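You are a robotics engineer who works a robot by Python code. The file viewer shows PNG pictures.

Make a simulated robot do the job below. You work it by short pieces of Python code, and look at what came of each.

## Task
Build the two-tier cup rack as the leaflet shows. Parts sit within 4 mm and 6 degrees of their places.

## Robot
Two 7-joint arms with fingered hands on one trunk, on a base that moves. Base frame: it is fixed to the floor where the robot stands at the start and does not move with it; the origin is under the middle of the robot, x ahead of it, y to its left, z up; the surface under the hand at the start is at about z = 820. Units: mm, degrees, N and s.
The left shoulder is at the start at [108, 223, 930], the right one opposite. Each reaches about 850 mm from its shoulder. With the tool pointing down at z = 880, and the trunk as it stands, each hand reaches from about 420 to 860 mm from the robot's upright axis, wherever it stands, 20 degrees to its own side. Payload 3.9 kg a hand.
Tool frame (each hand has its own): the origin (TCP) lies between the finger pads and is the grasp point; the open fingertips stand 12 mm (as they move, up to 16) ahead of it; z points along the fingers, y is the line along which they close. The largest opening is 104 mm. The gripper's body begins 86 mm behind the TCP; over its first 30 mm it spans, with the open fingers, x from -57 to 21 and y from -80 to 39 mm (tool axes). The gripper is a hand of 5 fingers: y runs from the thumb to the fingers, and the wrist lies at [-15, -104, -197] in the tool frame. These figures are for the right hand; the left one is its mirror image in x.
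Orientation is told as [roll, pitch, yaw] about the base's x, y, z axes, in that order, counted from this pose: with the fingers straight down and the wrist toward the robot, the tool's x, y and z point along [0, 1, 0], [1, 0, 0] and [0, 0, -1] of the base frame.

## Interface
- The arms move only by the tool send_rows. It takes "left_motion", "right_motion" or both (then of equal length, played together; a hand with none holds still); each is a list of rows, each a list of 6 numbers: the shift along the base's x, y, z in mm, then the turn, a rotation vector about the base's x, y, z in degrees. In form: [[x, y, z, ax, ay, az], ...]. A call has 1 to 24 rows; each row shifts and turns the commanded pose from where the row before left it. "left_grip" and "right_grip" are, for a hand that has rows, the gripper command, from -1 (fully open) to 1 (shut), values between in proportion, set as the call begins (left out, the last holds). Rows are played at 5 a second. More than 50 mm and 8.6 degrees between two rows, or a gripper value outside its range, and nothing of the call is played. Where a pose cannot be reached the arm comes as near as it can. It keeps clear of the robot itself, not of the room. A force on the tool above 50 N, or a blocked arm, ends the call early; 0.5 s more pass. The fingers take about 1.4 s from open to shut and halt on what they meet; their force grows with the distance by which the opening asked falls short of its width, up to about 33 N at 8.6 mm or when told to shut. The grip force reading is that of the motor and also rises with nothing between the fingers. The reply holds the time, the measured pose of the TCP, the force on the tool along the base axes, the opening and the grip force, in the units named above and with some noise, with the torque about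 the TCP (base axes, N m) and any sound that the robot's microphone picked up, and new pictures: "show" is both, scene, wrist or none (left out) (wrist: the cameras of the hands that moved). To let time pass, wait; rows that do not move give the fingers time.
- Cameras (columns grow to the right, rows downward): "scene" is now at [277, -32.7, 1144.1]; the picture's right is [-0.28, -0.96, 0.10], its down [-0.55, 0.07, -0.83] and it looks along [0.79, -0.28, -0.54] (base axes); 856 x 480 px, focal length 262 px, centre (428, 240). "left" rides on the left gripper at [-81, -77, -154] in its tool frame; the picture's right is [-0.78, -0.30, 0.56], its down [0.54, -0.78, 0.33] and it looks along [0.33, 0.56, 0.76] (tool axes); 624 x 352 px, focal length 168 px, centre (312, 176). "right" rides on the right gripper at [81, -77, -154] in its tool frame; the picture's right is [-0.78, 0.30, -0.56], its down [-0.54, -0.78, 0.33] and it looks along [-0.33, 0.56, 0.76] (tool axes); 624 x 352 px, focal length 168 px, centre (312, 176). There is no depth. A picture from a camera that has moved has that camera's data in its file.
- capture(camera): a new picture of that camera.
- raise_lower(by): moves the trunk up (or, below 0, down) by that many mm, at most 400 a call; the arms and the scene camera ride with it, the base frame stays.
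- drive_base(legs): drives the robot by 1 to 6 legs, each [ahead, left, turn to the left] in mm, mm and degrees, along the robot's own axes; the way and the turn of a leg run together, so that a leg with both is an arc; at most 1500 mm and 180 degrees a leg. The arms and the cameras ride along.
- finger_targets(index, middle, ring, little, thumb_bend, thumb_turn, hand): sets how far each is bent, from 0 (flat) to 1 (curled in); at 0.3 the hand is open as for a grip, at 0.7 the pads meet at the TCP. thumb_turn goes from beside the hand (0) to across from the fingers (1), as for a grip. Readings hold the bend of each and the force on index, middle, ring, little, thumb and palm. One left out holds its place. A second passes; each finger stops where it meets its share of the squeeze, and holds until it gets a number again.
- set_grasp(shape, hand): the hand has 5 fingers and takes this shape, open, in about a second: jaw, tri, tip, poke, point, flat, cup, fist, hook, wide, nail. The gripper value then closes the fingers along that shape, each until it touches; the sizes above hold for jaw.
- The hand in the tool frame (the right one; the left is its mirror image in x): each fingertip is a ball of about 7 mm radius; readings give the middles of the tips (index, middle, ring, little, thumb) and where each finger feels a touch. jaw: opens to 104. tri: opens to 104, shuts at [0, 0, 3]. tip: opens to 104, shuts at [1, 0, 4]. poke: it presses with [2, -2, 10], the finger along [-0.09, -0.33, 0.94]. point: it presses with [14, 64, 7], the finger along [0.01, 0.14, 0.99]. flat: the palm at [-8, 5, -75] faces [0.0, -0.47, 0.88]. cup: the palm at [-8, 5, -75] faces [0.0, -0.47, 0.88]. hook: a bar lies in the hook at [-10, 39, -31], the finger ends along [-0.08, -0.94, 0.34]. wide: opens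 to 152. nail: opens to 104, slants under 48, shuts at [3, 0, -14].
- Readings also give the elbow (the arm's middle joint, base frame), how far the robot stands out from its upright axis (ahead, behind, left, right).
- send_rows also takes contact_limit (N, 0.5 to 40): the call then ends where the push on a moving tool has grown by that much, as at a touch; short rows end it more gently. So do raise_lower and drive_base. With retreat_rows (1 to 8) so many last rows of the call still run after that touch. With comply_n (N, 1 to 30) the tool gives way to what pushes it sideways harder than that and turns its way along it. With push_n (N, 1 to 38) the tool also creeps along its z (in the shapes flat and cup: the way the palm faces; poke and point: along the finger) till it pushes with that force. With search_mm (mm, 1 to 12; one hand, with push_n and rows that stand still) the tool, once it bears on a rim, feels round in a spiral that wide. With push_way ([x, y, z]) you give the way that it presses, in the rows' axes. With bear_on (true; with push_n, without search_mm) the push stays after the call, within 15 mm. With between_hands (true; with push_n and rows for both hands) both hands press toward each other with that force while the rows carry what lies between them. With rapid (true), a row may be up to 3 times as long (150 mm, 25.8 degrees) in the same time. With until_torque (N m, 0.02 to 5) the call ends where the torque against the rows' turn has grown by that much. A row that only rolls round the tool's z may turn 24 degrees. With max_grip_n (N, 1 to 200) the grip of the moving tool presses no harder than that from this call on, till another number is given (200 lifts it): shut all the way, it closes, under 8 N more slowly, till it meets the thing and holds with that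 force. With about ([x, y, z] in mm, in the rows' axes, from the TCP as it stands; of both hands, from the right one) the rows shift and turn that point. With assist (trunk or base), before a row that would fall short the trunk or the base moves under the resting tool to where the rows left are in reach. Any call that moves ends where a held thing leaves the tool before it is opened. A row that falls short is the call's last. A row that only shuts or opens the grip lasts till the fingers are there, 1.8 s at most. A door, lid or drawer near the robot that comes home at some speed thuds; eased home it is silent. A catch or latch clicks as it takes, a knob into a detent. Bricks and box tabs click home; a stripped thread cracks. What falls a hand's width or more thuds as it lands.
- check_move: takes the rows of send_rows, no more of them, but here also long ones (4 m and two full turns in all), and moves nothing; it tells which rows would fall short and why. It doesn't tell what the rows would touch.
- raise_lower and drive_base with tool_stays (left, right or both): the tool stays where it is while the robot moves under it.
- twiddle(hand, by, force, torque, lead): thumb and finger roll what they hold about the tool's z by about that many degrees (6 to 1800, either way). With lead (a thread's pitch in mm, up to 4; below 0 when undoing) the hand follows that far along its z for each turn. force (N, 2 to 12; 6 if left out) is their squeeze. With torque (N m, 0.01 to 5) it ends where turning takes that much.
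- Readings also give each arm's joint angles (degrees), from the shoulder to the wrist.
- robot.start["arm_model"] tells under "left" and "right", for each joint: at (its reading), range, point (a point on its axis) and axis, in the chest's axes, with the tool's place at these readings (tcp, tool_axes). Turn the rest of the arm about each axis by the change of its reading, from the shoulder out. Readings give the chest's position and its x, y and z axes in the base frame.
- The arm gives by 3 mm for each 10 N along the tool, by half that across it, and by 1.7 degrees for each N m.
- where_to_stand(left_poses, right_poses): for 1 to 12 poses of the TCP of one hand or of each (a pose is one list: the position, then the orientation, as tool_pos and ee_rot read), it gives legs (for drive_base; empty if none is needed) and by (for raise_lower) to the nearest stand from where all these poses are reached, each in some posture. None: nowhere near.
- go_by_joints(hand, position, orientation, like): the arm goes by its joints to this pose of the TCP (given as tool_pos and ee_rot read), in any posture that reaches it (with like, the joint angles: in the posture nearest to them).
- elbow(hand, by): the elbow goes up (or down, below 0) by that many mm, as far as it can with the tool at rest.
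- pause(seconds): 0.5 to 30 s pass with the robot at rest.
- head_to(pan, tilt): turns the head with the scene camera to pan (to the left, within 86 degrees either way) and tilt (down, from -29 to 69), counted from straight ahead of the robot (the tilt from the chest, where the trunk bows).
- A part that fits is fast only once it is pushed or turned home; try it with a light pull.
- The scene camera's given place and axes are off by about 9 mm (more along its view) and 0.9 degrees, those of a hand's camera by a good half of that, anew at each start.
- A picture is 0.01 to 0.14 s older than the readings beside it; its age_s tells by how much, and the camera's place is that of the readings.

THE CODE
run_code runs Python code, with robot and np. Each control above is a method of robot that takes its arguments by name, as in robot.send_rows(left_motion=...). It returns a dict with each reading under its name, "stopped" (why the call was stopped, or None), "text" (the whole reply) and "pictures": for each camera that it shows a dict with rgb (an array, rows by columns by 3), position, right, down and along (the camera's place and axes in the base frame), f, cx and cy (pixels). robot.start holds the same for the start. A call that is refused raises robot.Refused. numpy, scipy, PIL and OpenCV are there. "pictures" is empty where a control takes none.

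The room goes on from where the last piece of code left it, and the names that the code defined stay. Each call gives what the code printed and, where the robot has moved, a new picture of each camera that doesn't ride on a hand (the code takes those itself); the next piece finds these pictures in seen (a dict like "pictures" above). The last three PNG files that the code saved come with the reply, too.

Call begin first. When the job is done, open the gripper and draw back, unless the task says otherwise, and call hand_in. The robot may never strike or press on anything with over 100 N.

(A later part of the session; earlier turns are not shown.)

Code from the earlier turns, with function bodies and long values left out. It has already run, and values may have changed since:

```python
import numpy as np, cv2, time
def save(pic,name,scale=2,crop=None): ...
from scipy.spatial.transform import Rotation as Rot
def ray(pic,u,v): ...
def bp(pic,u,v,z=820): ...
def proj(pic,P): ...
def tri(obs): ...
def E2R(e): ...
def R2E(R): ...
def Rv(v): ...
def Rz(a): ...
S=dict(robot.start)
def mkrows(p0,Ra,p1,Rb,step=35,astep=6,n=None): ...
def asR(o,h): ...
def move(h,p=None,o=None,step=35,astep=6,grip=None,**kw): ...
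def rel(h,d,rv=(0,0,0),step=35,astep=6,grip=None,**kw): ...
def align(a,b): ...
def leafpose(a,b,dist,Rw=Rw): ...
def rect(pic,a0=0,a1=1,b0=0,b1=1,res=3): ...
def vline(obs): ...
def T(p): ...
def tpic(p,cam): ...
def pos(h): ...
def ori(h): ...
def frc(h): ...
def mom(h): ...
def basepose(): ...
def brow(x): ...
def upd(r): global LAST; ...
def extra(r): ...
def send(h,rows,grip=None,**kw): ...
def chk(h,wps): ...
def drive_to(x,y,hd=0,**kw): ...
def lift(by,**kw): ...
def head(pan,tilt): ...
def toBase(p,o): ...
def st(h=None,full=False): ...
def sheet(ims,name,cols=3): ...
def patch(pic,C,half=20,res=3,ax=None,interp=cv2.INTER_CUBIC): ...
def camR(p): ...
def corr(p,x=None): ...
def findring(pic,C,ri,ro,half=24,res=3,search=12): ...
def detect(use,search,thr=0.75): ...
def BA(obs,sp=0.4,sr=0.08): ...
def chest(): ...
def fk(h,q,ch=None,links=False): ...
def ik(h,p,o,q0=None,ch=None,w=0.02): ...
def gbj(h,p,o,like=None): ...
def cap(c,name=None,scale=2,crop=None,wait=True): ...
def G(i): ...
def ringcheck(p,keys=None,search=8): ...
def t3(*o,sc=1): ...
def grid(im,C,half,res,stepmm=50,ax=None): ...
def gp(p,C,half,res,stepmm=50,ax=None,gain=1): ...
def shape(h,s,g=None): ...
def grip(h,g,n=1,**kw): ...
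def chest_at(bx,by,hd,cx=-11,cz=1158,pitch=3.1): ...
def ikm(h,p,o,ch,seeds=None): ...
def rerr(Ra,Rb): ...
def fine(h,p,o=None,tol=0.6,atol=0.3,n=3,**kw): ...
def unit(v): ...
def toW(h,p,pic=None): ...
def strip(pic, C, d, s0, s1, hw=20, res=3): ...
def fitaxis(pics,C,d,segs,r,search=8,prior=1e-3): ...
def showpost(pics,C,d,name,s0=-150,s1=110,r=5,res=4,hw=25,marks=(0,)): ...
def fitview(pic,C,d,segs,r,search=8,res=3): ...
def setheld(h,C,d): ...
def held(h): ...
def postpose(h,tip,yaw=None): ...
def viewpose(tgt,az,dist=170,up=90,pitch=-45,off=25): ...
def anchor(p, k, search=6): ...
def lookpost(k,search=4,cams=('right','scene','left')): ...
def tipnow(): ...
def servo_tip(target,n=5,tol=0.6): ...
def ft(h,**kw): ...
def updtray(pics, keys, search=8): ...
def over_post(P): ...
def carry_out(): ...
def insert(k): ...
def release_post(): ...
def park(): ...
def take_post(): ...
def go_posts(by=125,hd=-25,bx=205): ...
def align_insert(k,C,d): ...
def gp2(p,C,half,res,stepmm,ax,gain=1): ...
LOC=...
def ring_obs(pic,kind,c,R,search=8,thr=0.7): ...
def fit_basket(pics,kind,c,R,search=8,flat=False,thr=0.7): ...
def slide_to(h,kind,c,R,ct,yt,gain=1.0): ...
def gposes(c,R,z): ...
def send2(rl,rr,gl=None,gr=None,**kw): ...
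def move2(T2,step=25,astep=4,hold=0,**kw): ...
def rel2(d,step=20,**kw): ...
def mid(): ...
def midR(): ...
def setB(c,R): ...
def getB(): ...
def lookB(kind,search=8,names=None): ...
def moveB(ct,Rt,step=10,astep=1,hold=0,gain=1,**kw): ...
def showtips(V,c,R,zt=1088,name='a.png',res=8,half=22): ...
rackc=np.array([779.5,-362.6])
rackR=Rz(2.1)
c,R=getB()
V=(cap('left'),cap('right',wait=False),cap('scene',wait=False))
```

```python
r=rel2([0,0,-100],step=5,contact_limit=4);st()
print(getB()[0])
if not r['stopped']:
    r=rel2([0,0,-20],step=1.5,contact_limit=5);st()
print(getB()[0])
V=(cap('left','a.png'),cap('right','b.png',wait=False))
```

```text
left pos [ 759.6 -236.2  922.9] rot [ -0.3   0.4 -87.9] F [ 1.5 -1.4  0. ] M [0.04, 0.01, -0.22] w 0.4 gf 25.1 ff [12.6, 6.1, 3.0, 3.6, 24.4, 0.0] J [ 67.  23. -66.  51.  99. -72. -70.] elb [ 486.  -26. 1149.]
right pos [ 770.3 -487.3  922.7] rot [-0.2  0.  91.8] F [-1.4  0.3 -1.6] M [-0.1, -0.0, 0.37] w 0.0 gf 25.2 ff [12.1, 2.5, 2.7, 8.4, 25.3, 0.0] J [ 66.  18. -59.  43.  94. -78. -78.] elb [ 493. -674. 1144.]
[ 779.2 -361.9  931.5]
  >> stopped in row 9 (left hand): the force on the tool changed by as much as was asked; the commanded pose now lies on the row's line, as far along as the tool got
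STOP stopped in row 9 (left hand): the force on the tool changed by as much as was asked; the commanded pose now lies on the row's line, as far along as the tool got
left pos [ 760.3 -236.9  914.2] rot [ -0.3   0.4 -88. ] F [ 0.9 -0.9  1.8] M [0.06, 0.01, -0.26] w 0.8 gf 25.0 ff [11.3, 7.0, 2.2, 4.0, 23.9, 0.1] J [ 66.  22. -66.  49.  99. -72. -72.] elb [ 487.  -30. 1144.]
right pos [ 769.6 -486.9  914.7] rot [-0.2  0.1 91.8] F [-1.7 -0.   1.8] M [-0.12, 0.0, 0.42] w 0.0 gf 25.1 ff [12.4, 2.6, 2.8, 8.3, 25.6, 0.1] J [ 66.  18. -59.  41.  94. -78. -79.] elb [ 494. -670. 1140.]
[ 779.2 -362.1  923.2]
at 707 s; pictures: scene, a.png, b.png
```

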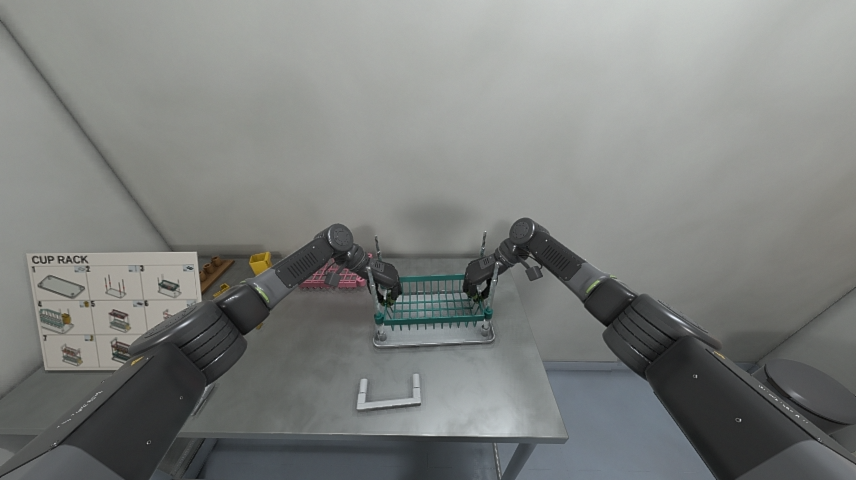

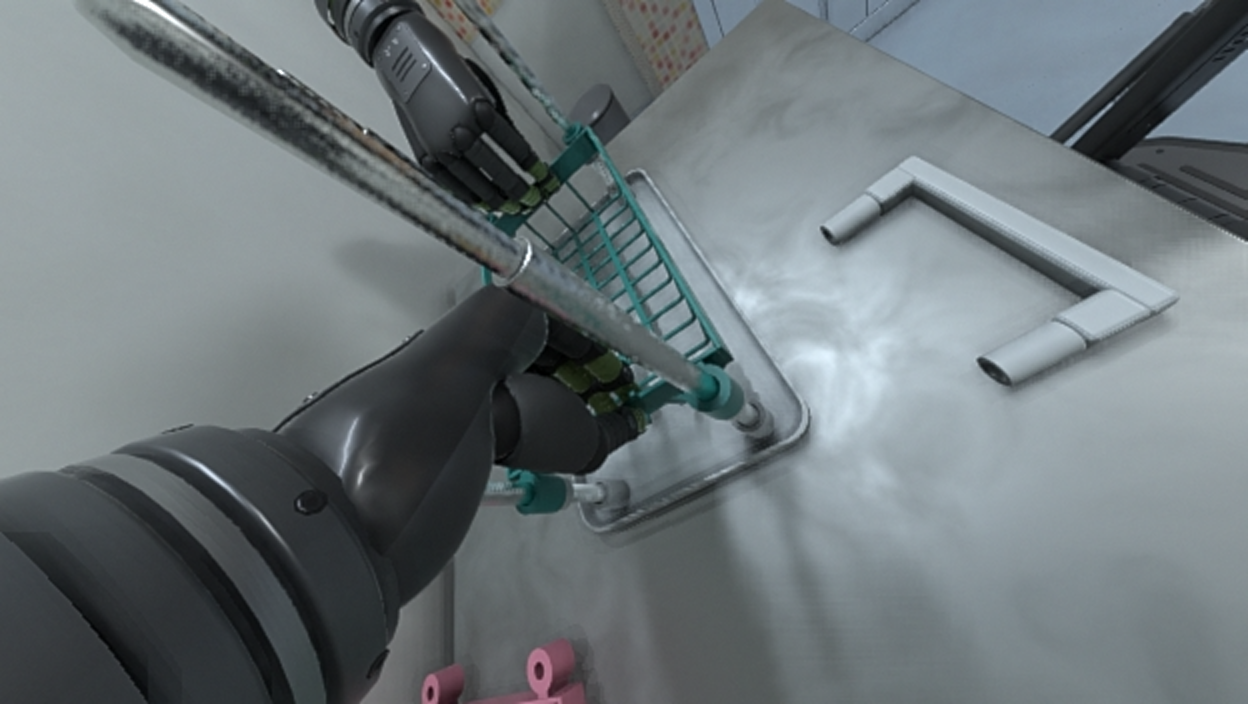

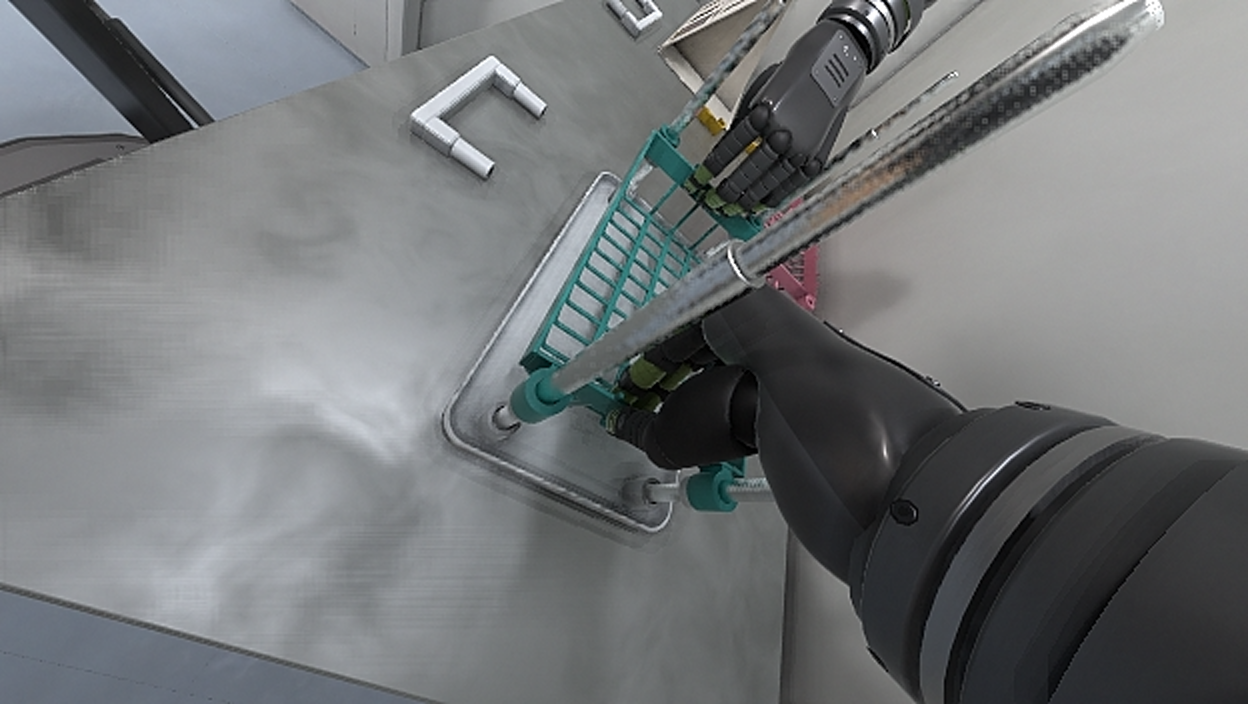

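```python
r=rel2([0,0,-6],step=0.7,contact_limit=10);st();print(getB()[0])
send2([[0]*6],[[0]*6],0.5,0.5);st()
r=rel2([0,0,230],step=10,contact_limit=5);st()
s=cap('scene','a.png',4,(330,190,540,370))
```

```text
>> stopped in row 9 (right hand): the force on the tool changed by as much as was asked; the commanded pose now lies on the row's line, as far along as the tool got
STOP stopped in row 9 (right hand): the force on the tool changed by as much as was asked; the commanded pose now lies on the row's line, as far along as the tool got
left pos [ 760.4 -236.7  914.2] rot [ -0.1   0.3 -87.9] F [-0.7 -0.   1.5] M [0.04, -0.03, -0.25] w 0.4 gf 24.9 ff [10.3, 6.5, 2.7, 4.1, 23.9, 0.1] J [ 66.  22. -66.  49.  99. -72. -72.] elb [ 485.  -31. 1144.]
right pos [ 769.9 -486.6  914.6] rot [-0.3  0.  92. ] F [-1.3 -0.8  1.3] M [-0.14, 0.02, 0.41] w 0.0 gf 25.0 ff [11.9, 2.5, 2.0, 9.4, 26.1, 0.0] J [ 66.  17. -59.  41.  94. -78. -79.] elb [ 493. -667. 1138.]
[ 779.4 -361.8  923.1]
left pos [ 759.9 -237.4  913.2] rot [ -0.1   0.3 -87.9] F [ 0.7 -0.1  0.8] M [-0.01, 0.03, 0.0] w 26.3 gf 0.1 ff [0.1, 0.0, 0.0, 0.0, 0.0, 0.0] J [ 66.  23. -66.  50.  99. -72. -72.] elb [ 484.  -30. 1143.]
right pos [ 770.6 -487.2  914.1] rot [-0.2  0.  92. ] F [ 0.3 -0.4  0. ] M [-0.02, -0.01, -0.03] w 25.8 gf 0.0 ff [0.1, 0.1, 0.1, 0.0, 0.0, 0.0] J [ 66.  17. -59.  41.  94. -78. -79.] elb [ 488. -664. 1141.]
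left pos [ 759.2 -235.8 1144. ] rot [ -0.2   0.3 -87.9] F [-0.7  0.1 -0.3] M [0.04, 0.0, 0.06] w 26.3 gf 0.0 ff [0.0, 0.1, 0.0, 0.0, 0.0, 0.1] J [ 85.  25. -61.  57. 102. -90. -55.] elb [ 505.  -17. 1244.]
right pos [ 768.3 -488.1 1143.4] rot [-0.2  0.  92. ] F [ 0.9  0.2 -0.8] M [0.02, -0.0, -0.03] w 25.8 gf 0.0 ff [0.0, 0.0, 0.0, 0.0, 0.0, 0.1] J [ 84.  20. -54.  49.  96. -95. -62.] elb [ 513. -679. 1242.]
at 722 s; pictures: scene, a.png
```

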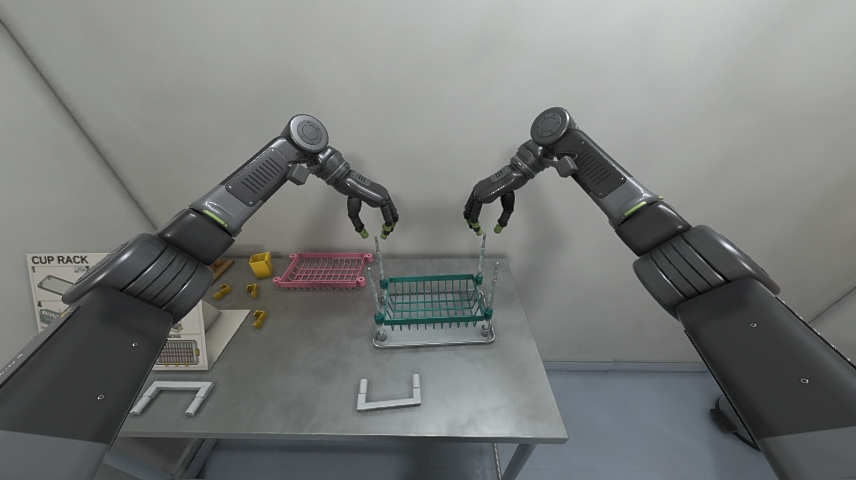

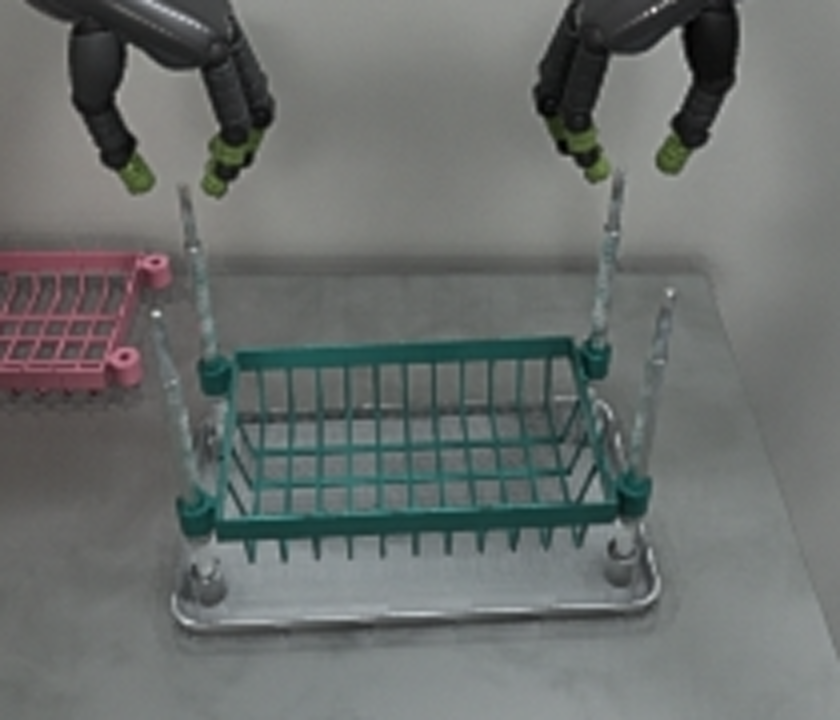

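```python
print('cup top corners')
A1=t3((54,973,311),(55,1068,481),(43,527,335),sc=2)
A2=t3((54,1017,346),(55,1081,551),(43,542,362),sc=2)
A3=t3((54,1037,276),(55,1205,495),(43,556,332),sc=2)
A4=t3((54,1095,313),(55,1227,582),(43,571,358),sc=2)
sheet([gp(G(i),[992,235,893],50,7,10) for i in(54,55)],'a.png',2)
move('left',[650,-150,1220],[0,-10,-30]);move('right',[640,-560,1220],[0,-15,30]);st()
```

```text
cup top corners
[994.  272.5 875.6] [12.3  7.9 20.1]
[971.7 241.6 863.5] [ 6.6 15.1 21.5]
[1001.   239.8  926.4] [ 5.6 11.8 17. ]
[978.6 209.1 916.4] [11.3  8.8 19.9]
left pos [ 649.2 -149.3 1219.5] rot [ -0.2  -9.9 -30.1] F [0. 0. 0.] M [-0.01, -0.03, 0.01] w 26.3 gf 0.0 ff [0.1, 0.0, 0.0, 0.0, 0.0, 0.0] J [ 84.  61. -54. 115.  82. -76.  23.] elb [ 373.  137. 1248.]
right pos [ 639.2 -559.8 1217.8] rot [  0.1 -15.1  30.1] F [ 0.   0.  -0.7] M [-0.05, -0.02, 0.0] w 25.8 gf 0.1 ff [0.1, 0.0, 0.0, 0.1, 0.1, 0.0] J [ 73.  60. -42. 121.  76. -76.  26.] elb [ 372. -861. 1216.]
at 727 s; pictures: scene, a.png
```

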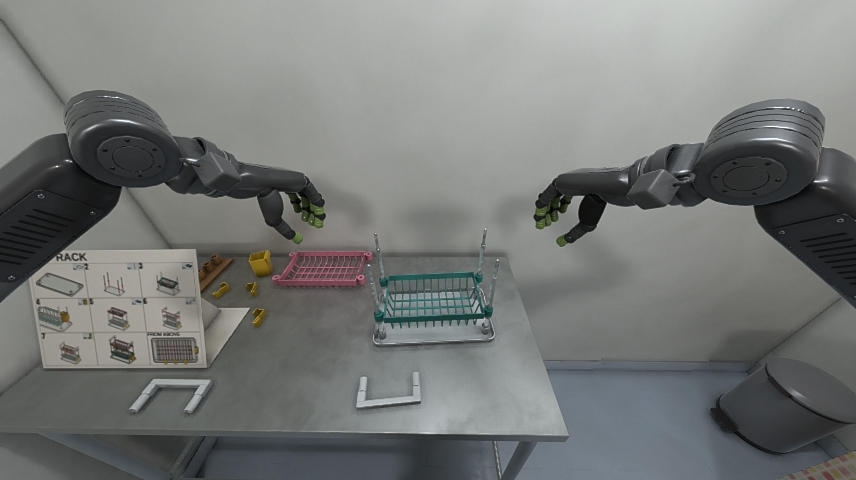

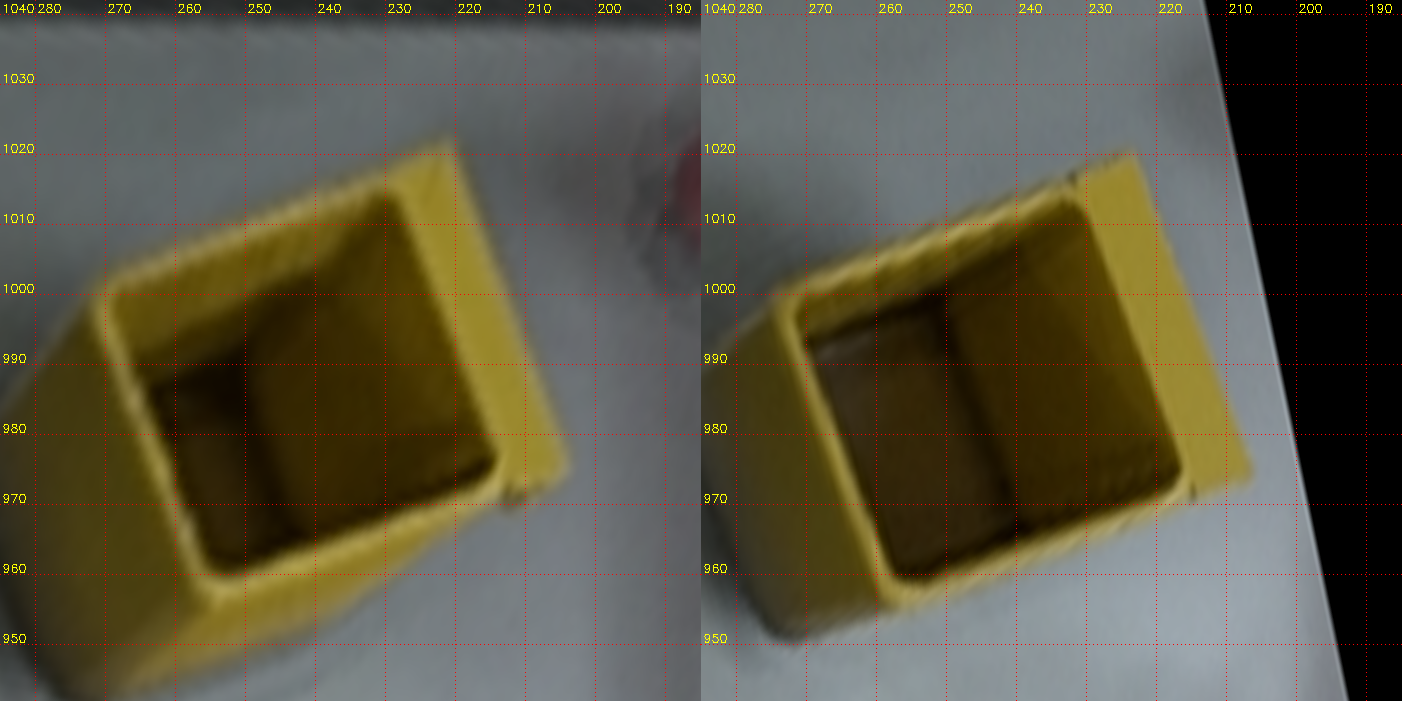

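```python
def relp(p):
    b=basepose();return np.array([b[0],b[1],0])+Rz(b[2])@np.asarray(p,float)
move('left',relp([500,150,1260]),[0,-25,10]);st('left')
r=upd(robot.elbow(hand='left',by=-120));extra(r);st('left');print(S['stands out'])
move('right',relp([520,-200,1260]),[0,-20,10]);st('right')
for cx,cz,pt in[(-11,1158,3.1),(22,1050,11)]:
  for b_ in[(205,50,20),(205,80,25),(205,100,20)]:
    ch=chest_at(*b_,cx,cz,pt)
    for z in(880,1000):
        q,e=ikm('right',[986,244,z],[0,0,20.5],ch);L=fk('right',q,ch,True)[2];print(cz,b_,z,q.round(0),round(e,1),'elb',L[3].round(0),'j6',L[5].round(0))
```

```text
left pos [ 687.7 -214.1 1260.5] rot [  0.1 -25.1  10. ] F [-0.2  0.7 -0.4] M [0.0, 0.02, 0.01] w 26.3 gf 0.1 ff [0.0, 0.0, 0.1, 0.0, 0.0, 0.1] J [  93.   38.  -65.  120.   41. -105.   73.] elb [ 468.   47. 1277.]
  >> left hand out of reach, approached as far as the arm can: row 1
left pos [ 687.6 -214.5 1260.6] rot [  0.2 -25.1   9.9] F [-0.2  1.   0.2] M [0.02, 0.02, 0.01] w 26.3 gf 0.1 ff [0.1, 0.0, 0.0, 0.0, 0.1, 0.0] J [  78.   28.  -45.  119.   27. -115.   57.] elb [ 486.    5. 1207.]
[540.0, 322.0, 441.0, 579.0]
right pos [ 709.3 -561.5 1260.6] rot [  0.  -19.9  10. ] F [ 0.7  0.9 -0.2] M [0.0, -0.01, -0.01] w 25.8 gf 0.0 ff [0.0, 0.1, 0.0, 0.0, 0.0, 0.0] J [ 83.  48. -49. 113.  56. -86.  43.] elb [ 428. -822. 1238.]
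1158 (205, 50, 20) 880 [ 82.  -7. -56.   7.  42. -39.  20.] 38.3 elb [ 586.   14. 1108.] j6 [ 845.  165. 1063.]
1158 (205, 50, 20) 1000 [ 94.  -7. -63.   7.  53. -50.  17.] 33.6 elb [ 589.   16. 1168.] j6 [ 850.  168. 1179.]
1158 (205, 80, 25) 880 [ 83.  -0. -58.   7.  48. -45.  15.] 14.0 elb [ 610.   43. 1112.] j6 [ 875.  184. 1072.]
1158 (205, 80, 25) 1000 [ 94.  -0. -56.   7.  49. -56.  13.] 10.9 elb [ 612.   44. 1174.] j6 [ 879.  186. 1192.]
1158 (205, 100, 20) 880 [ 83.  -4. -58.   7.  48. -43.  14.] 21.3 elb [ 596.   46. 1111.] j6 [ 865.  180. 1069.]
1158 (205, 100, 20) 1000 [ 94.  -3. -62.   7.  55. -54.  12.] 17.6 elb [ 599.   47. 1173.] j6 [ 870.  182. 1188.]
1050 (205, 50, 20) 880 [101.  -8. -46.   7.  37. -56.  16.] 12.1 elb [ 618.   29. 1058.] j6 [ 878.  184. 1071.]
1050 (205, 50, 20) 1000 [112.  -7. -59.   7.  52. -63.  15.] 22.4 elb [ 611.   25. 1115.] j6 [ 865.  176. 1182.]
1050 (205, 80, 25) 880 [ 94.   9. -50.  33.  39. -69.  22.] 0.0 elb [ 662.    8. 1016.] j6 [ 893.  193. 1077.]
1050 (205, 80, 25) 1000 [112.  -0. -48.   8.  43. -70.  11.] 1.3 elb [ 633.   53. 1122.] j6 [ 892.  193. 1196.]
1050 (205, 100, 20) 880 [ 97.   1. -50.  22.  41. -65.  17.] 0.0 elb [ 642.   30. 1034.] j6 [ 893.  193. 1077.]
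1050 (205, 100, 20) 1000 [113.  -4. -55.   7.  51. -67.  10.] 7.6 elb [ 620.   55. 1121.] j6 [ 883.  188. 1192.]
at 732 s; pictures: scene
```

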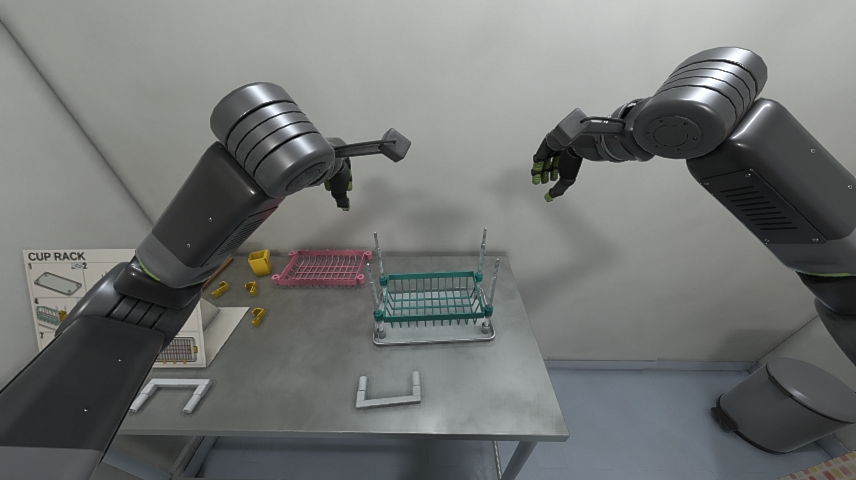

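```python
move('left',relp([480,150,1200]),[0,-45,10]);st('left')
drive_to(185,70,0)
r=upd(robot.drive_base(legs=[[0,0,35]]));extra(r)
drive_to(207,75,35);st()
move('right',[740,20,1200],[0,-20,30]);
lift(-150,tool_stays='both');st();print(chest())
head(-25,35)
chk('right',[([900,120,1080],[0,-5,25]),([986,244,980],[0,0,20.5]),([986,244,880],[0,0,20.5])])
```

```text
left pos [ 666.5 -209.3 1200.9] rot [ -0.2 -44.9  10.2] F [0.7 0.9 0. ] M [0.0, -0.01, 0.01] w 26.3 gf 0.0 ff [0.0, 0.0, 0.0, 0.0, 0.1, 0.0] J [  64.   37.  -59.  137.   -2. -105.   67.] elb [ 448.   44. 1143.]
base [190.6  81.6   0.3]
base [204.4  76.9  35.3]
left pos [ 509.  474. 1200.] rot [  0.1 -44.7  45.2] F [-0.4  0.8  0. ] M [0.02, -0.02, 0.01] w 26.3 gf 0.0 ff [0.1, 0.0, 0.0, 0.0, 0.0, 0.0] J [  64.   37.  -59.  137.   -2. -106.   67.] elb [ 184.  559. 1144.]
right pos [ 748.1  210.1 1259.6] rot [  0.2 -19.8  45.2] F [ 0.1 -0.2 -0.7] M [0.03, 0.0, 0.0] w 25.8 gf 0.0 ff [0.0, 0.0, 0.0, 0.1, 0.1, 0.0] J [ 83.  48. -49. 113.  56. -86.  43.] elb [ 665. -164. 1235.]
chest [ 208.9   75.8 1099.4] [-216.0, 176.0] None
left pos [ 509.5  474.  1201.6] rot [ -0.1 -44.7  45.3] F [0.3 0.1 0.3] M [0.01, -0.01, 0.06] w 26.3 gf 0.0 ff [0.0, 0.0, 0.1, 0.1, 0.0, 0.0] J [ 104.   36.  -56.  131.   30. -115.   68.] elb [ 235.  581. 1142.]
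right pos [ 738.7   22.4 1201.5] rot [ -0.1 -20.   30.2] F [ 0.9  0.5 -0.2] M [0.01, -0.01, 0.02] w 25.8 gf 0.0 ff [0.0, 0.0, 0.1, 0.0, 0.0, 0.0] J [  98.   69.  -30.  121.   75. -107.   42.] elb [ 647. -260. 1115.]
(array([ 208.9,   75.8, 1099.4]), array([[ 0.8, -0.6,  0.1],
       [ 0.6,  0.8,  0.1],
       [-0.1,  0. ,  1. ]]))
every row is in reach
at 746 s; pictures: scene
```

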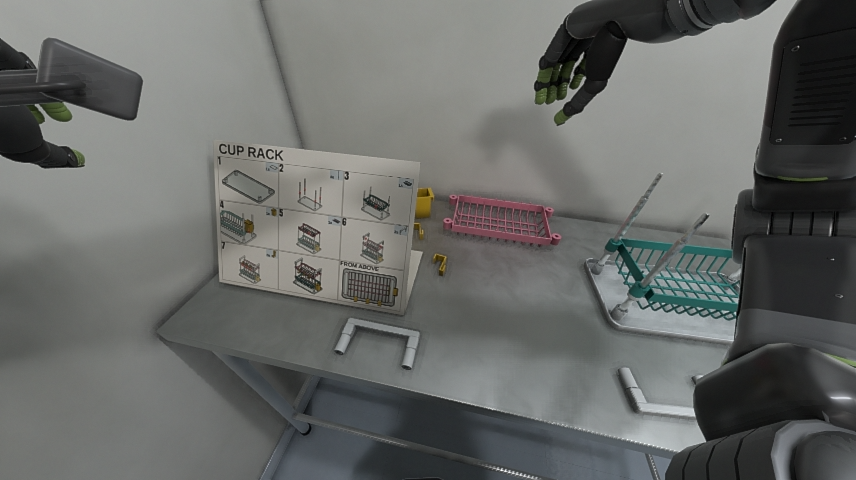

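```python
lift(120,tool_stays='both');st()
def segd(P,A,B):
    t=np.clip(((P-A)@(B-A))/((B-A)@(B-A)),0,1);return np.linalg.norm(P-(A+t[:,None]*(B-A)),axis=1)
def obstacles():
    O={}
    O['posts']=np.array([np.r_[rackc,z]+rackR@l for l in LOC.values() for z in np.arange(850,1092,15)]+[np.r_[rackc,1090]+rackR@l for l in LOC.values()])
    O['leaf']=np.array([[625+153*t,y,823+262*t] for t in np.linspace(0,1,14) for y in np.arange(205,630,20)])
    O['wallL']=np.array([[x,660,z] for x in np.arange(-100,1090,30) for z in np.arange(850,1500,30)])
    O['wallB']=np.array([[1088,y,z] for y in np.arange(-900,660,25) for z in np.arange(850,1500,25)])
    return O
def clear(h,q=None,ch=None,pr=True):
    P,R,L=fk(h,S[h+'_joint angles'] if q is None else q,ch,True);sx=1 if h=='right' else -1
    parts={'upper':(L[1],L[3],62),'fore':(L[3],L[4],62),'fore2':(L[4],L[5],50),'hand':(L[5],P+R@[-15*sx,-10,-95],42),'cam':(P+R@[81*sx,-77,-154],P+R@[60*sx,-85,-165],28)}
    out=[]
    for k,O in obstacles().items():
        d,n=min((segd(O,A,B).min()-r,n) for n,(A,B,r) in parts.items());out.append((k,n,int(d)))
    if pr: print(h,'clear',out)
    return out
clear('left');clear('right')
s=cap('scene')
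sheet([gp(s,[780,-362,921],(200,120),3,20)],'a.png',1)
```

```text
chest [ 185.1   57.7 1220.3] [-336.0, 56.0] None
left pos [ 508.6  472.6 1200.4] rot [ -0.1 -44.7  45.3] F [ 0.3  0.1 -0.2] M [0.01, 0.03, 0.0] w 26.3 gf 0.0 ff [0.0, 0.1, 0.0, 0.1, 0.0, 0.0] J [  84.   41.  -72.  136.   11. -107.   78.] elb [ 182.  574. 1194.]
right pos [ 738.5   22.5 1200.6] rot [ -0.1 -20.   30.1] F [-0.9  0.  -0.1] M [0.0, -0.03, 0.02] w 25.8 gf 0.1 ff [0.1, 0.0, 0.0, 0.0, 0.1, 0.0] J [ 67.  86. -35. 133.  66. -78.  51.] elb [ 565. -343. 1222.]
left clear [('posts', 'cam', 580), ('leaf', 'hand', 336), ('wallL', 'fore', 23), ('wallB', 'hand', 603)]
right clear [('posts', 'fore', 157), ('leaf', 'hand', 264), ('wallL', 'cam', 603), ('wallB', 'hand', 340)]
at 749 s; pictures: scene, a.png
```

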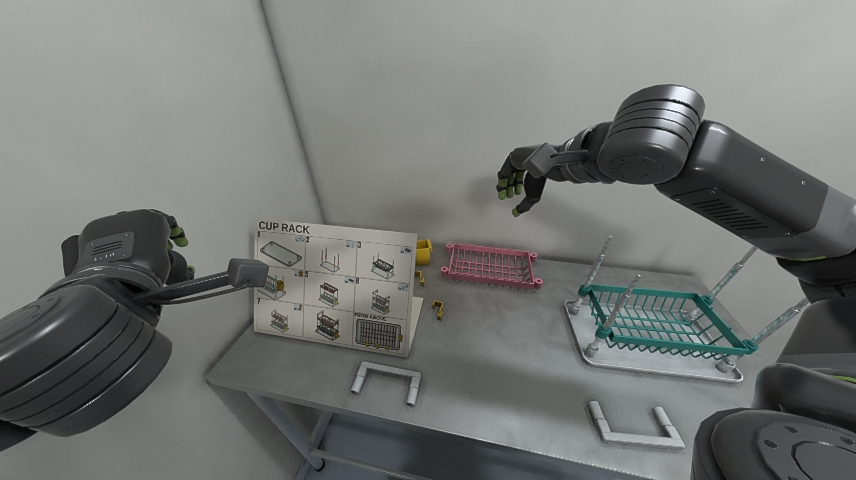

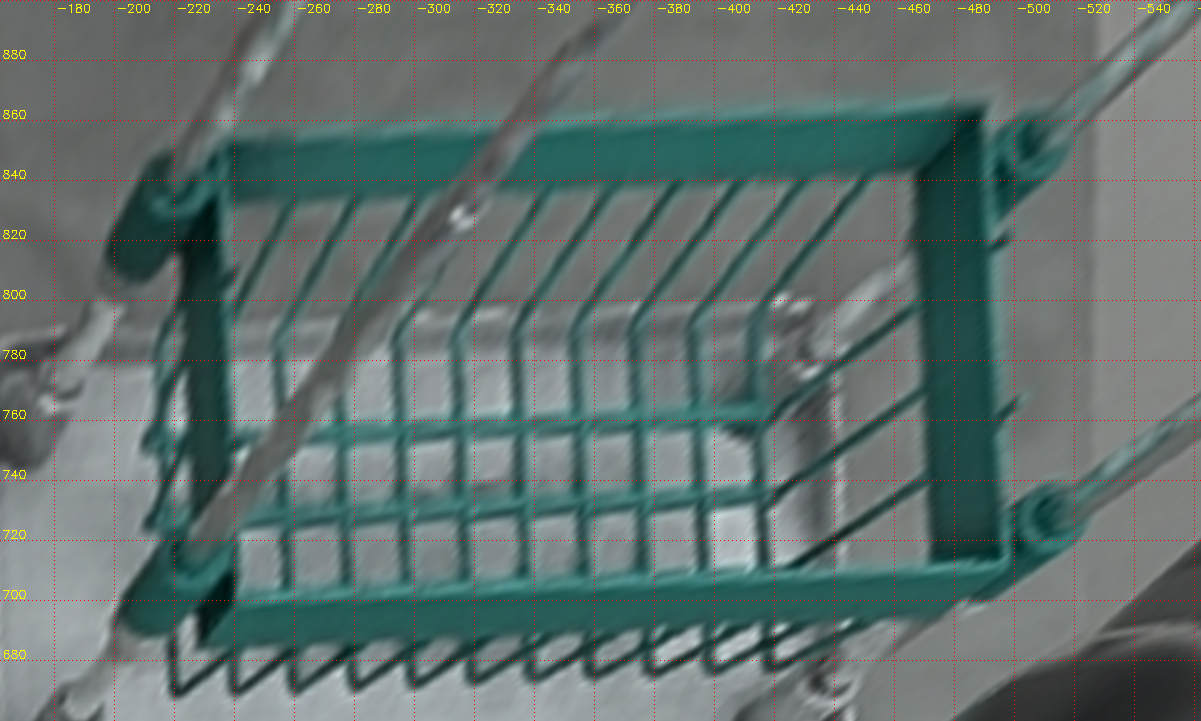

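```python
move('left',[600,430,1220],[0,-45,45]);st('left');clear('left')
move('right',[900,140,1180],[0,-10,25]);st('right');clear('right')
for i in range(2):
    lift(-55,tool_stays='both');clear('right');clear('left')
st()
b=cap('right','a.png')
```

```text
left pos [ 600.2  431.6 1221.8] rot [ -0.1 -44.7  45.3] F [-0.4 -0.8  0.4] M [-0.01, 0.01, -0.01] w 26.3 gf 0.1 ff [0.0, 0.1, 0.1, 0.0, 0.0, 0.0] J [  87.   24.  -73.  119.    9. -107.   77.] elb [ 273.  535. 1210.]
left clear [('posts', 'cam', 515), ('leaf', 'hand', 271), ('wallL', 'fore', 65), ('wallB', 'hand', 511)]
right pos [ 897.   137.1 1182.2] rot [ 0.  -9.9 25.1] F [-1.2 -0.1  0.3] M [-0.01, -0.01, 0.0] w 25.8 gf 0.1 ff [0.0, 0.0, 0.0, 0.0, 0.0, 0.0] J [ 80.  48. -48.  87.  50. -86.  35.] elb [ 669. -164. 1196.]
right clear [('posts', 'fore', 65), ('leaf', 'hand', 191), ('wallL', 'cam', 465), ('wallB', 'hand', 167)]
chest [ 194.2   63.4 1168.9] [-281.0, 111.0] None
right clear [('posts', 'fore', 52), ('leaf', 'hand', 191), ('wallL', 'cam', 464), ('wallB', 'hand', 168)]
left clear [('posts', 'cam', 515), ('leaf', 'hand', 271), ('wallL', 'fore', 64), ('wallB', 'hand', 512)]
chest [ 206.3   72.5 1112.9] [-226.0, 166.0] None
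right clear [('posts', 'fore', 50), ('leaf', 'hand', 191), ('wallL', 'cam', 465), ('wallB', 'hand', 169)]
left clear [('posts', 'cam', 515), ('leaf', 'hand', 271), ('wallL', 'fore', 66), ('wallB', 'hand', 512)]
left pos [ 599.3  431.7 1220.6] rot [  0.  -44.9  45.2] F [-0.7 -0.5  0.4] M [-0.03, -0.02, 0.01] w 26.3 gf 0.0 ff [0.1, 0.1, 0.0, 0.0, 0.0, 0.1] J [ 103.   20.  -63.  115.   20. -113.   68.] elb [ 303.  538. 1161.]
right pos [ 898.   139.7 1180.3] rot [ 0.1 -9.9 25.1] F [0.1 0.1 0.1] M [-0.01, 0.02, 0.0] w 25.8 gf 0.0 ff [0.0, 0.1, 0.0, 0.0, 0.1, 0.0] J [100.  44. -46.  81.  52. -98.  30.] elb [ 688. -123. 1141.]
at 756 s; pictures: scene, a.png
```

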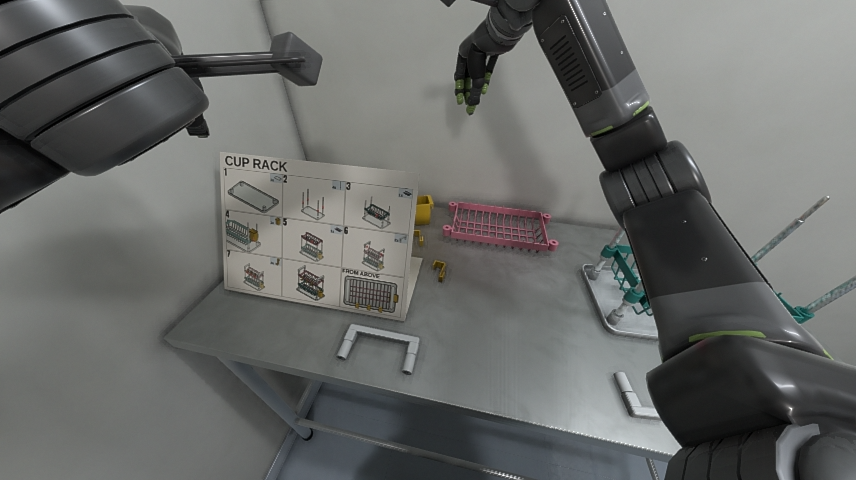

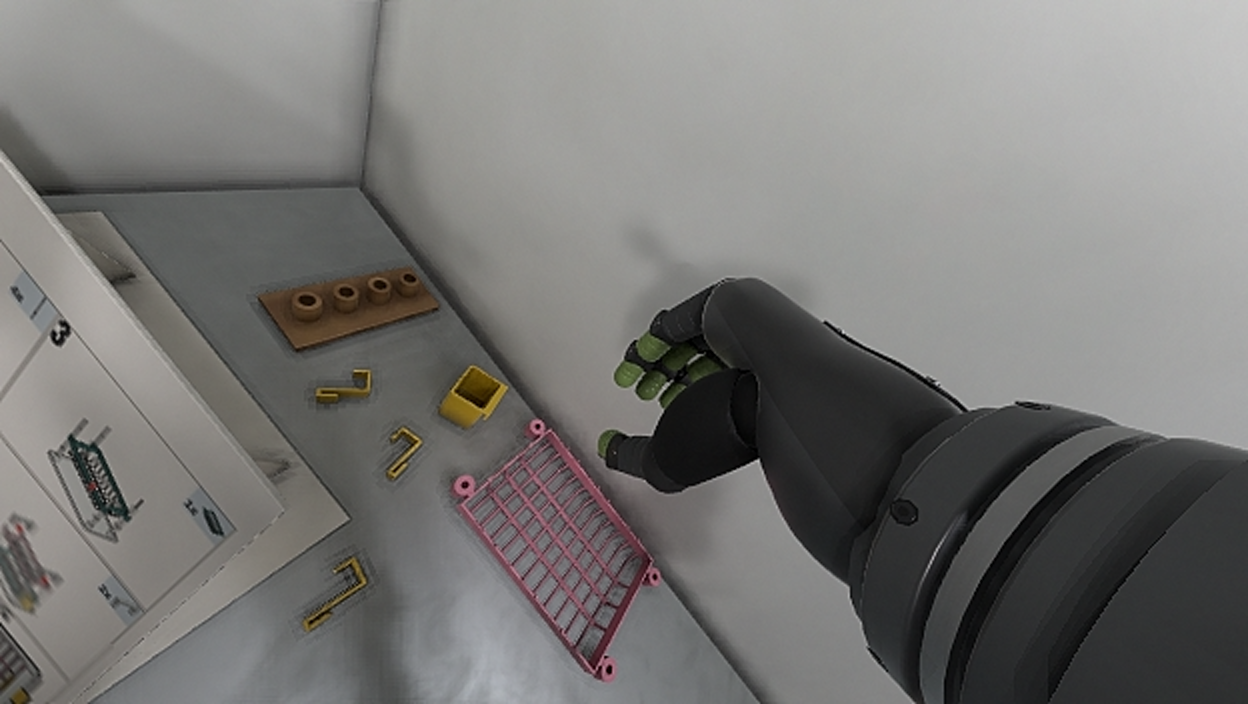

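```python
shape('right','tri',-0.35)
def smove(h,p,o=None,n=3,lim=12,**kw):
    p0=pos(h);Ra=ori(h);Rb=asR(o,h);rv=rerr(Ra,Rb);p=np.asarray(p,float)
    for i in range(1,n+1):
        r=move(h,p0+(p-p0)*i/n,Rv(rv*i/n)@Ra,**kw)
        c=clear(h,pr=False);m=min(c,key=lambda x:x[2])
        if r['stopped'] or m[2]<lim: print('HALT',m);st(h);return False
    print('ok',pos(h),m);return True
ok=smove('right',[960,200,1080],[0,-3,22]); b1=cap('right')
if ok: ok=smove('right',[975,225,960],[0,0,20.5]); 
b2=cap('right','a.png');st('right');print(b1['id'],b2['id'])
sheet([gp(x,[992,235,893],50,7,10) for x in(b,b1,b2)],'b.png',3)
```

```text
ok [ 959.1  200.4 1080.9] ('wallB', 'hand', 98)
ok [975.8 225.5 960.2] ('leaf', 'fore2', 63)
right pos [975.9 225.3 960. ] rot [-0.3 -0.3 20.6] F [ 0.9 -0.3  0.3] M [-0.01, -0.0, -0.01] w 68.5 gf 0.0 ff [0.0, 0.0, 0.0, 0.0, 0.0, 0.0] J [ 86.  30. -54.  54.  44. -77.  30.] elb [ 687.  -43. 1069.]
189 190
at 765 s; pictures: scene, a.png
```

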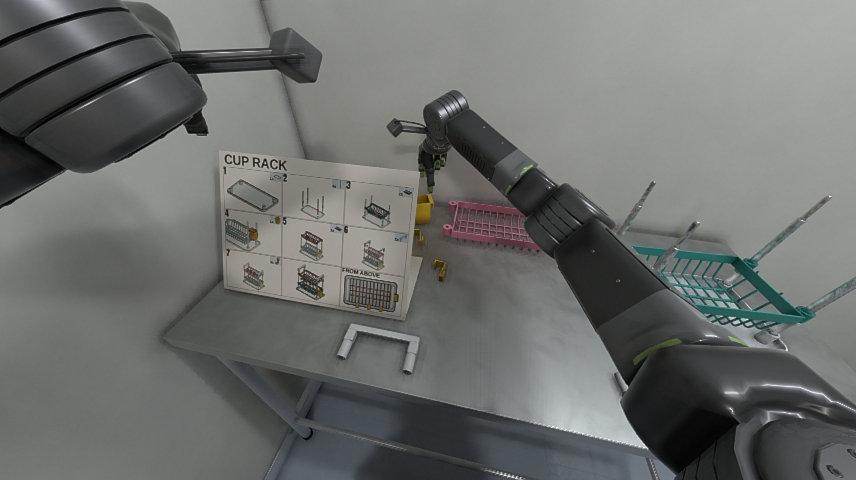

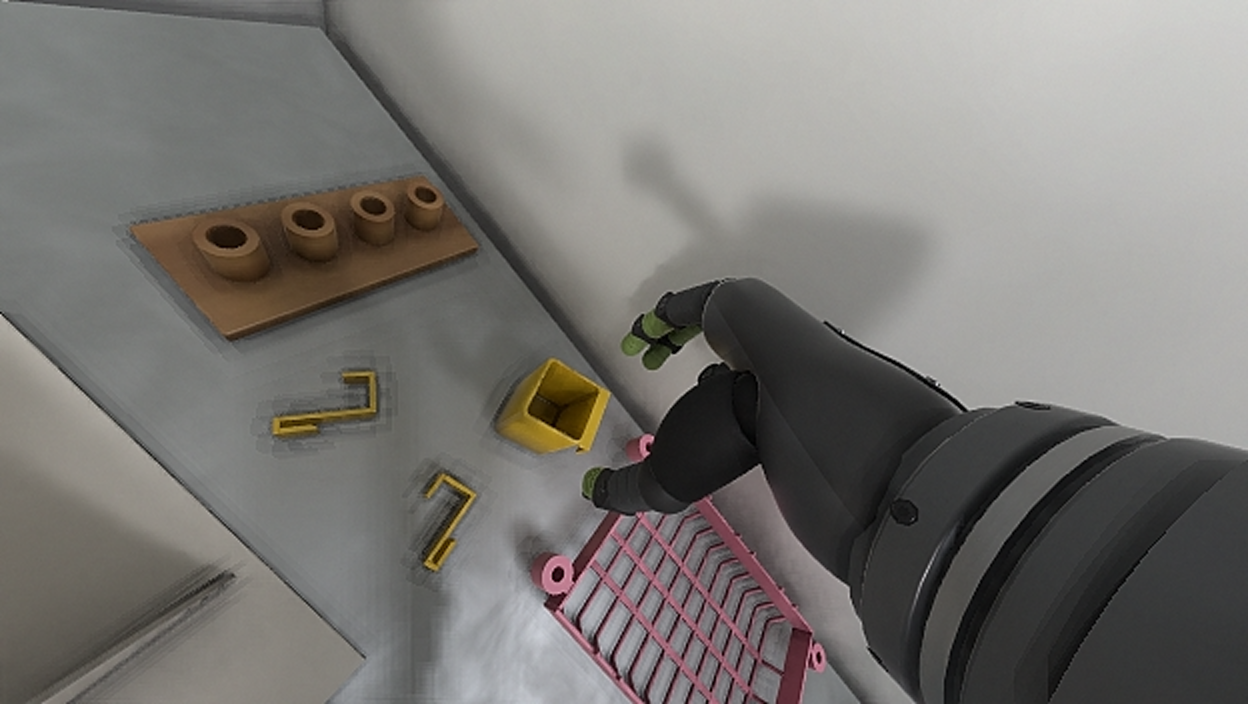

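```python
sheet([gp(x,[990,240,z],45,6,10) for z in(890,896) for x in(G(54),b1,b2)],'cup.png',3)
sheet([gp(x,[885,290,838],(80,45),8,10) for x in(b2,)],'hk.png',1)
```

```text
at 765 s; pictures: cup.png, hk.png
```

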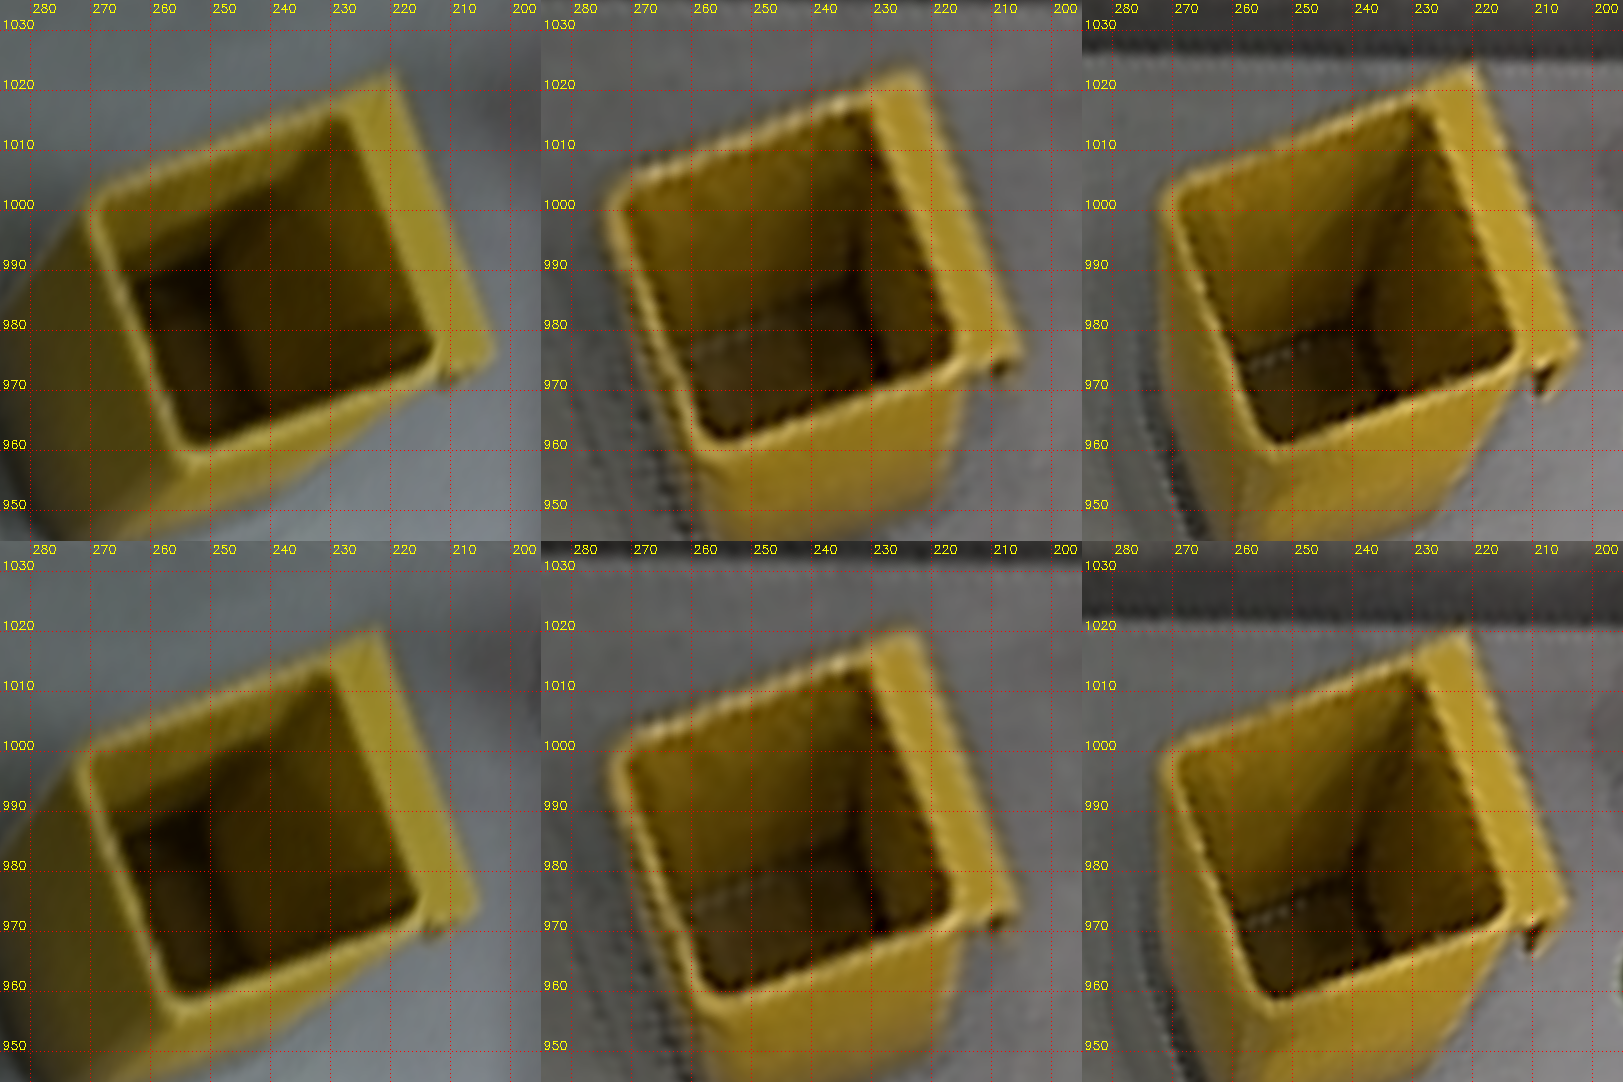

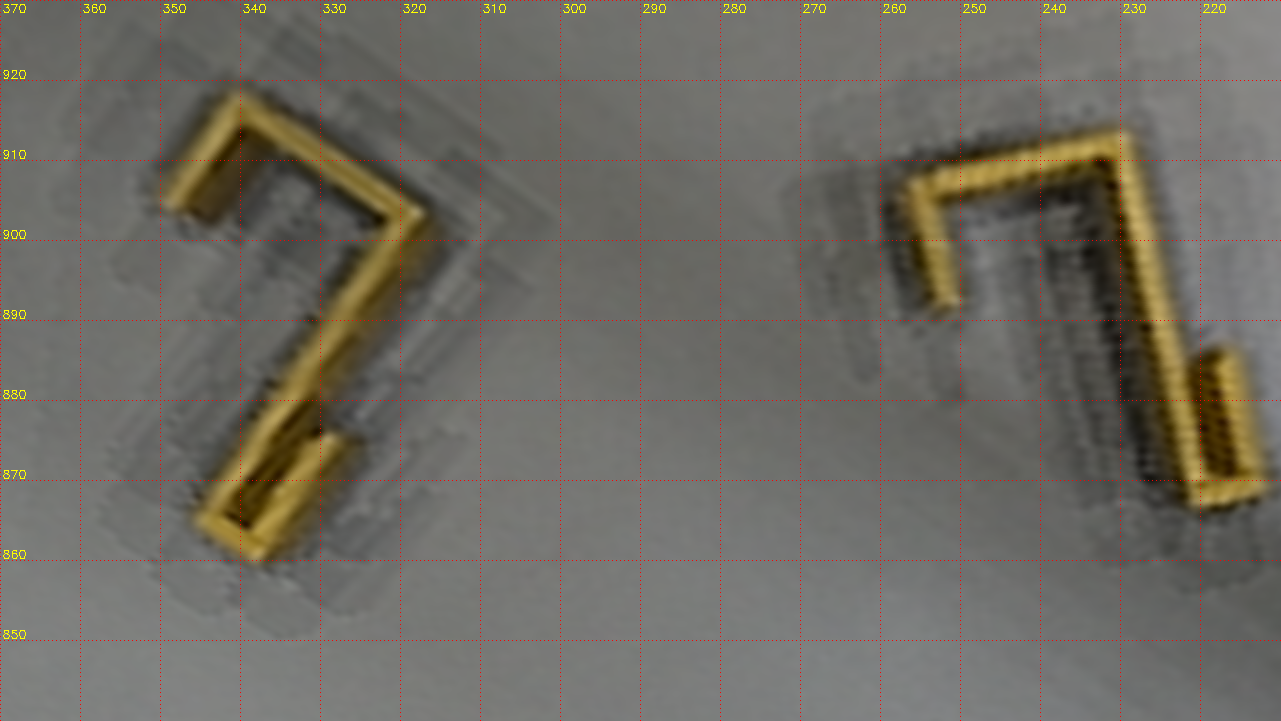

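```python
ok=smove('right',[986,243,925],[0,0,20.5],n=1);fine('right',[986,243,925],[0,0,20.5])
r=rel('right',[0,0,-42],step=5,contact_limit=3);st('right');clear('right')
if not r['stopped']:
    grip('right',1,max_grip_n=12);grip('right',1,3);st('right',True)
    rel('right',[0,0,60],step=8,contact_limit=5);st('right',True)
b=cap('right','a.png')
```

```text
ok [985.4 241.5 925.8] ('leaf', 'fore2', 46)
right pos [986.7 242.9 881.9] rot [ 0.   0.  20.4] F [-0.2  0.6 -0.6] M [-0.03, -0.05, 0.0] w 68.5 gf 0.1 ff [0.0, 0.1, 0.0, 0.1, 0.1, 0.1] J [ 80.  26. -54.  46.  41. -67.  30.] elb [ 677.  -23. 1037.]
right clear [('posts', 'upper', 142), ('leaf', 'fore2', 45), ('wallL', 'cam', 340), ('wallB', 'hand', 64)]
right pos [986.6 243.2 882.3] rot [ 0.   0.  20.4] F [-0.1 -0.   0.3] M [0.0, -0.01, 0.0] w 43.9 gf 11.5 ff [5.9, 6.0, 0.0, 0.0, 11.9, 0.0] J [ 80.  26. -54.  46.  41. -67.  30.] elb [ 677.  -23. 1037.]
   tips [[7.9, 28.8, 3.7], [-8.8, 29.0, 3.6], [-25.7, -4.3, -65.2], [-37.3, -5.4, -69.8], [-0.4, -31.0, 2.4]] bend [0.53, 0.53, 1.0, 1.0, 0.54, 1.0] [('right_touch', [[8.2, 24.8, 4.4], [-8.7, 24.1, 4.3], None, None, [-0.1, -24.9, 2.7]])]
right pos [986.3 242.3 941.8] rot [ 0.   0.  20.4] F [ 0.4 -0.2  1.3] M [-0.03, -0.0, 0.02] w 43.1 gf 12.3 ff [5.5, 6.3, 0.1, 0.0, 11.7, 0.0] J [ 86.  25. -52.  46.  42. -73.  28.] elb [ 685.  -19. 1067.]
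   tips [[8.3, 29.1, 3.4], [-8.8, 29.0, 3.6], [-26.2, -3.7, -64.8], [-37.3, -5.4, -69.8], [-0.4, -31.0, 2.4]] bend [0.53, 0.53, 1.0, 1.0, 0.54, 1.0] [('right_touch', [[8.7, 23.6, 4.5], [-9.0, 25.0, 4.6], None, None, [0.3, -24.7, 3.3]])]
at 776 s; pictures: scene, a.png
```

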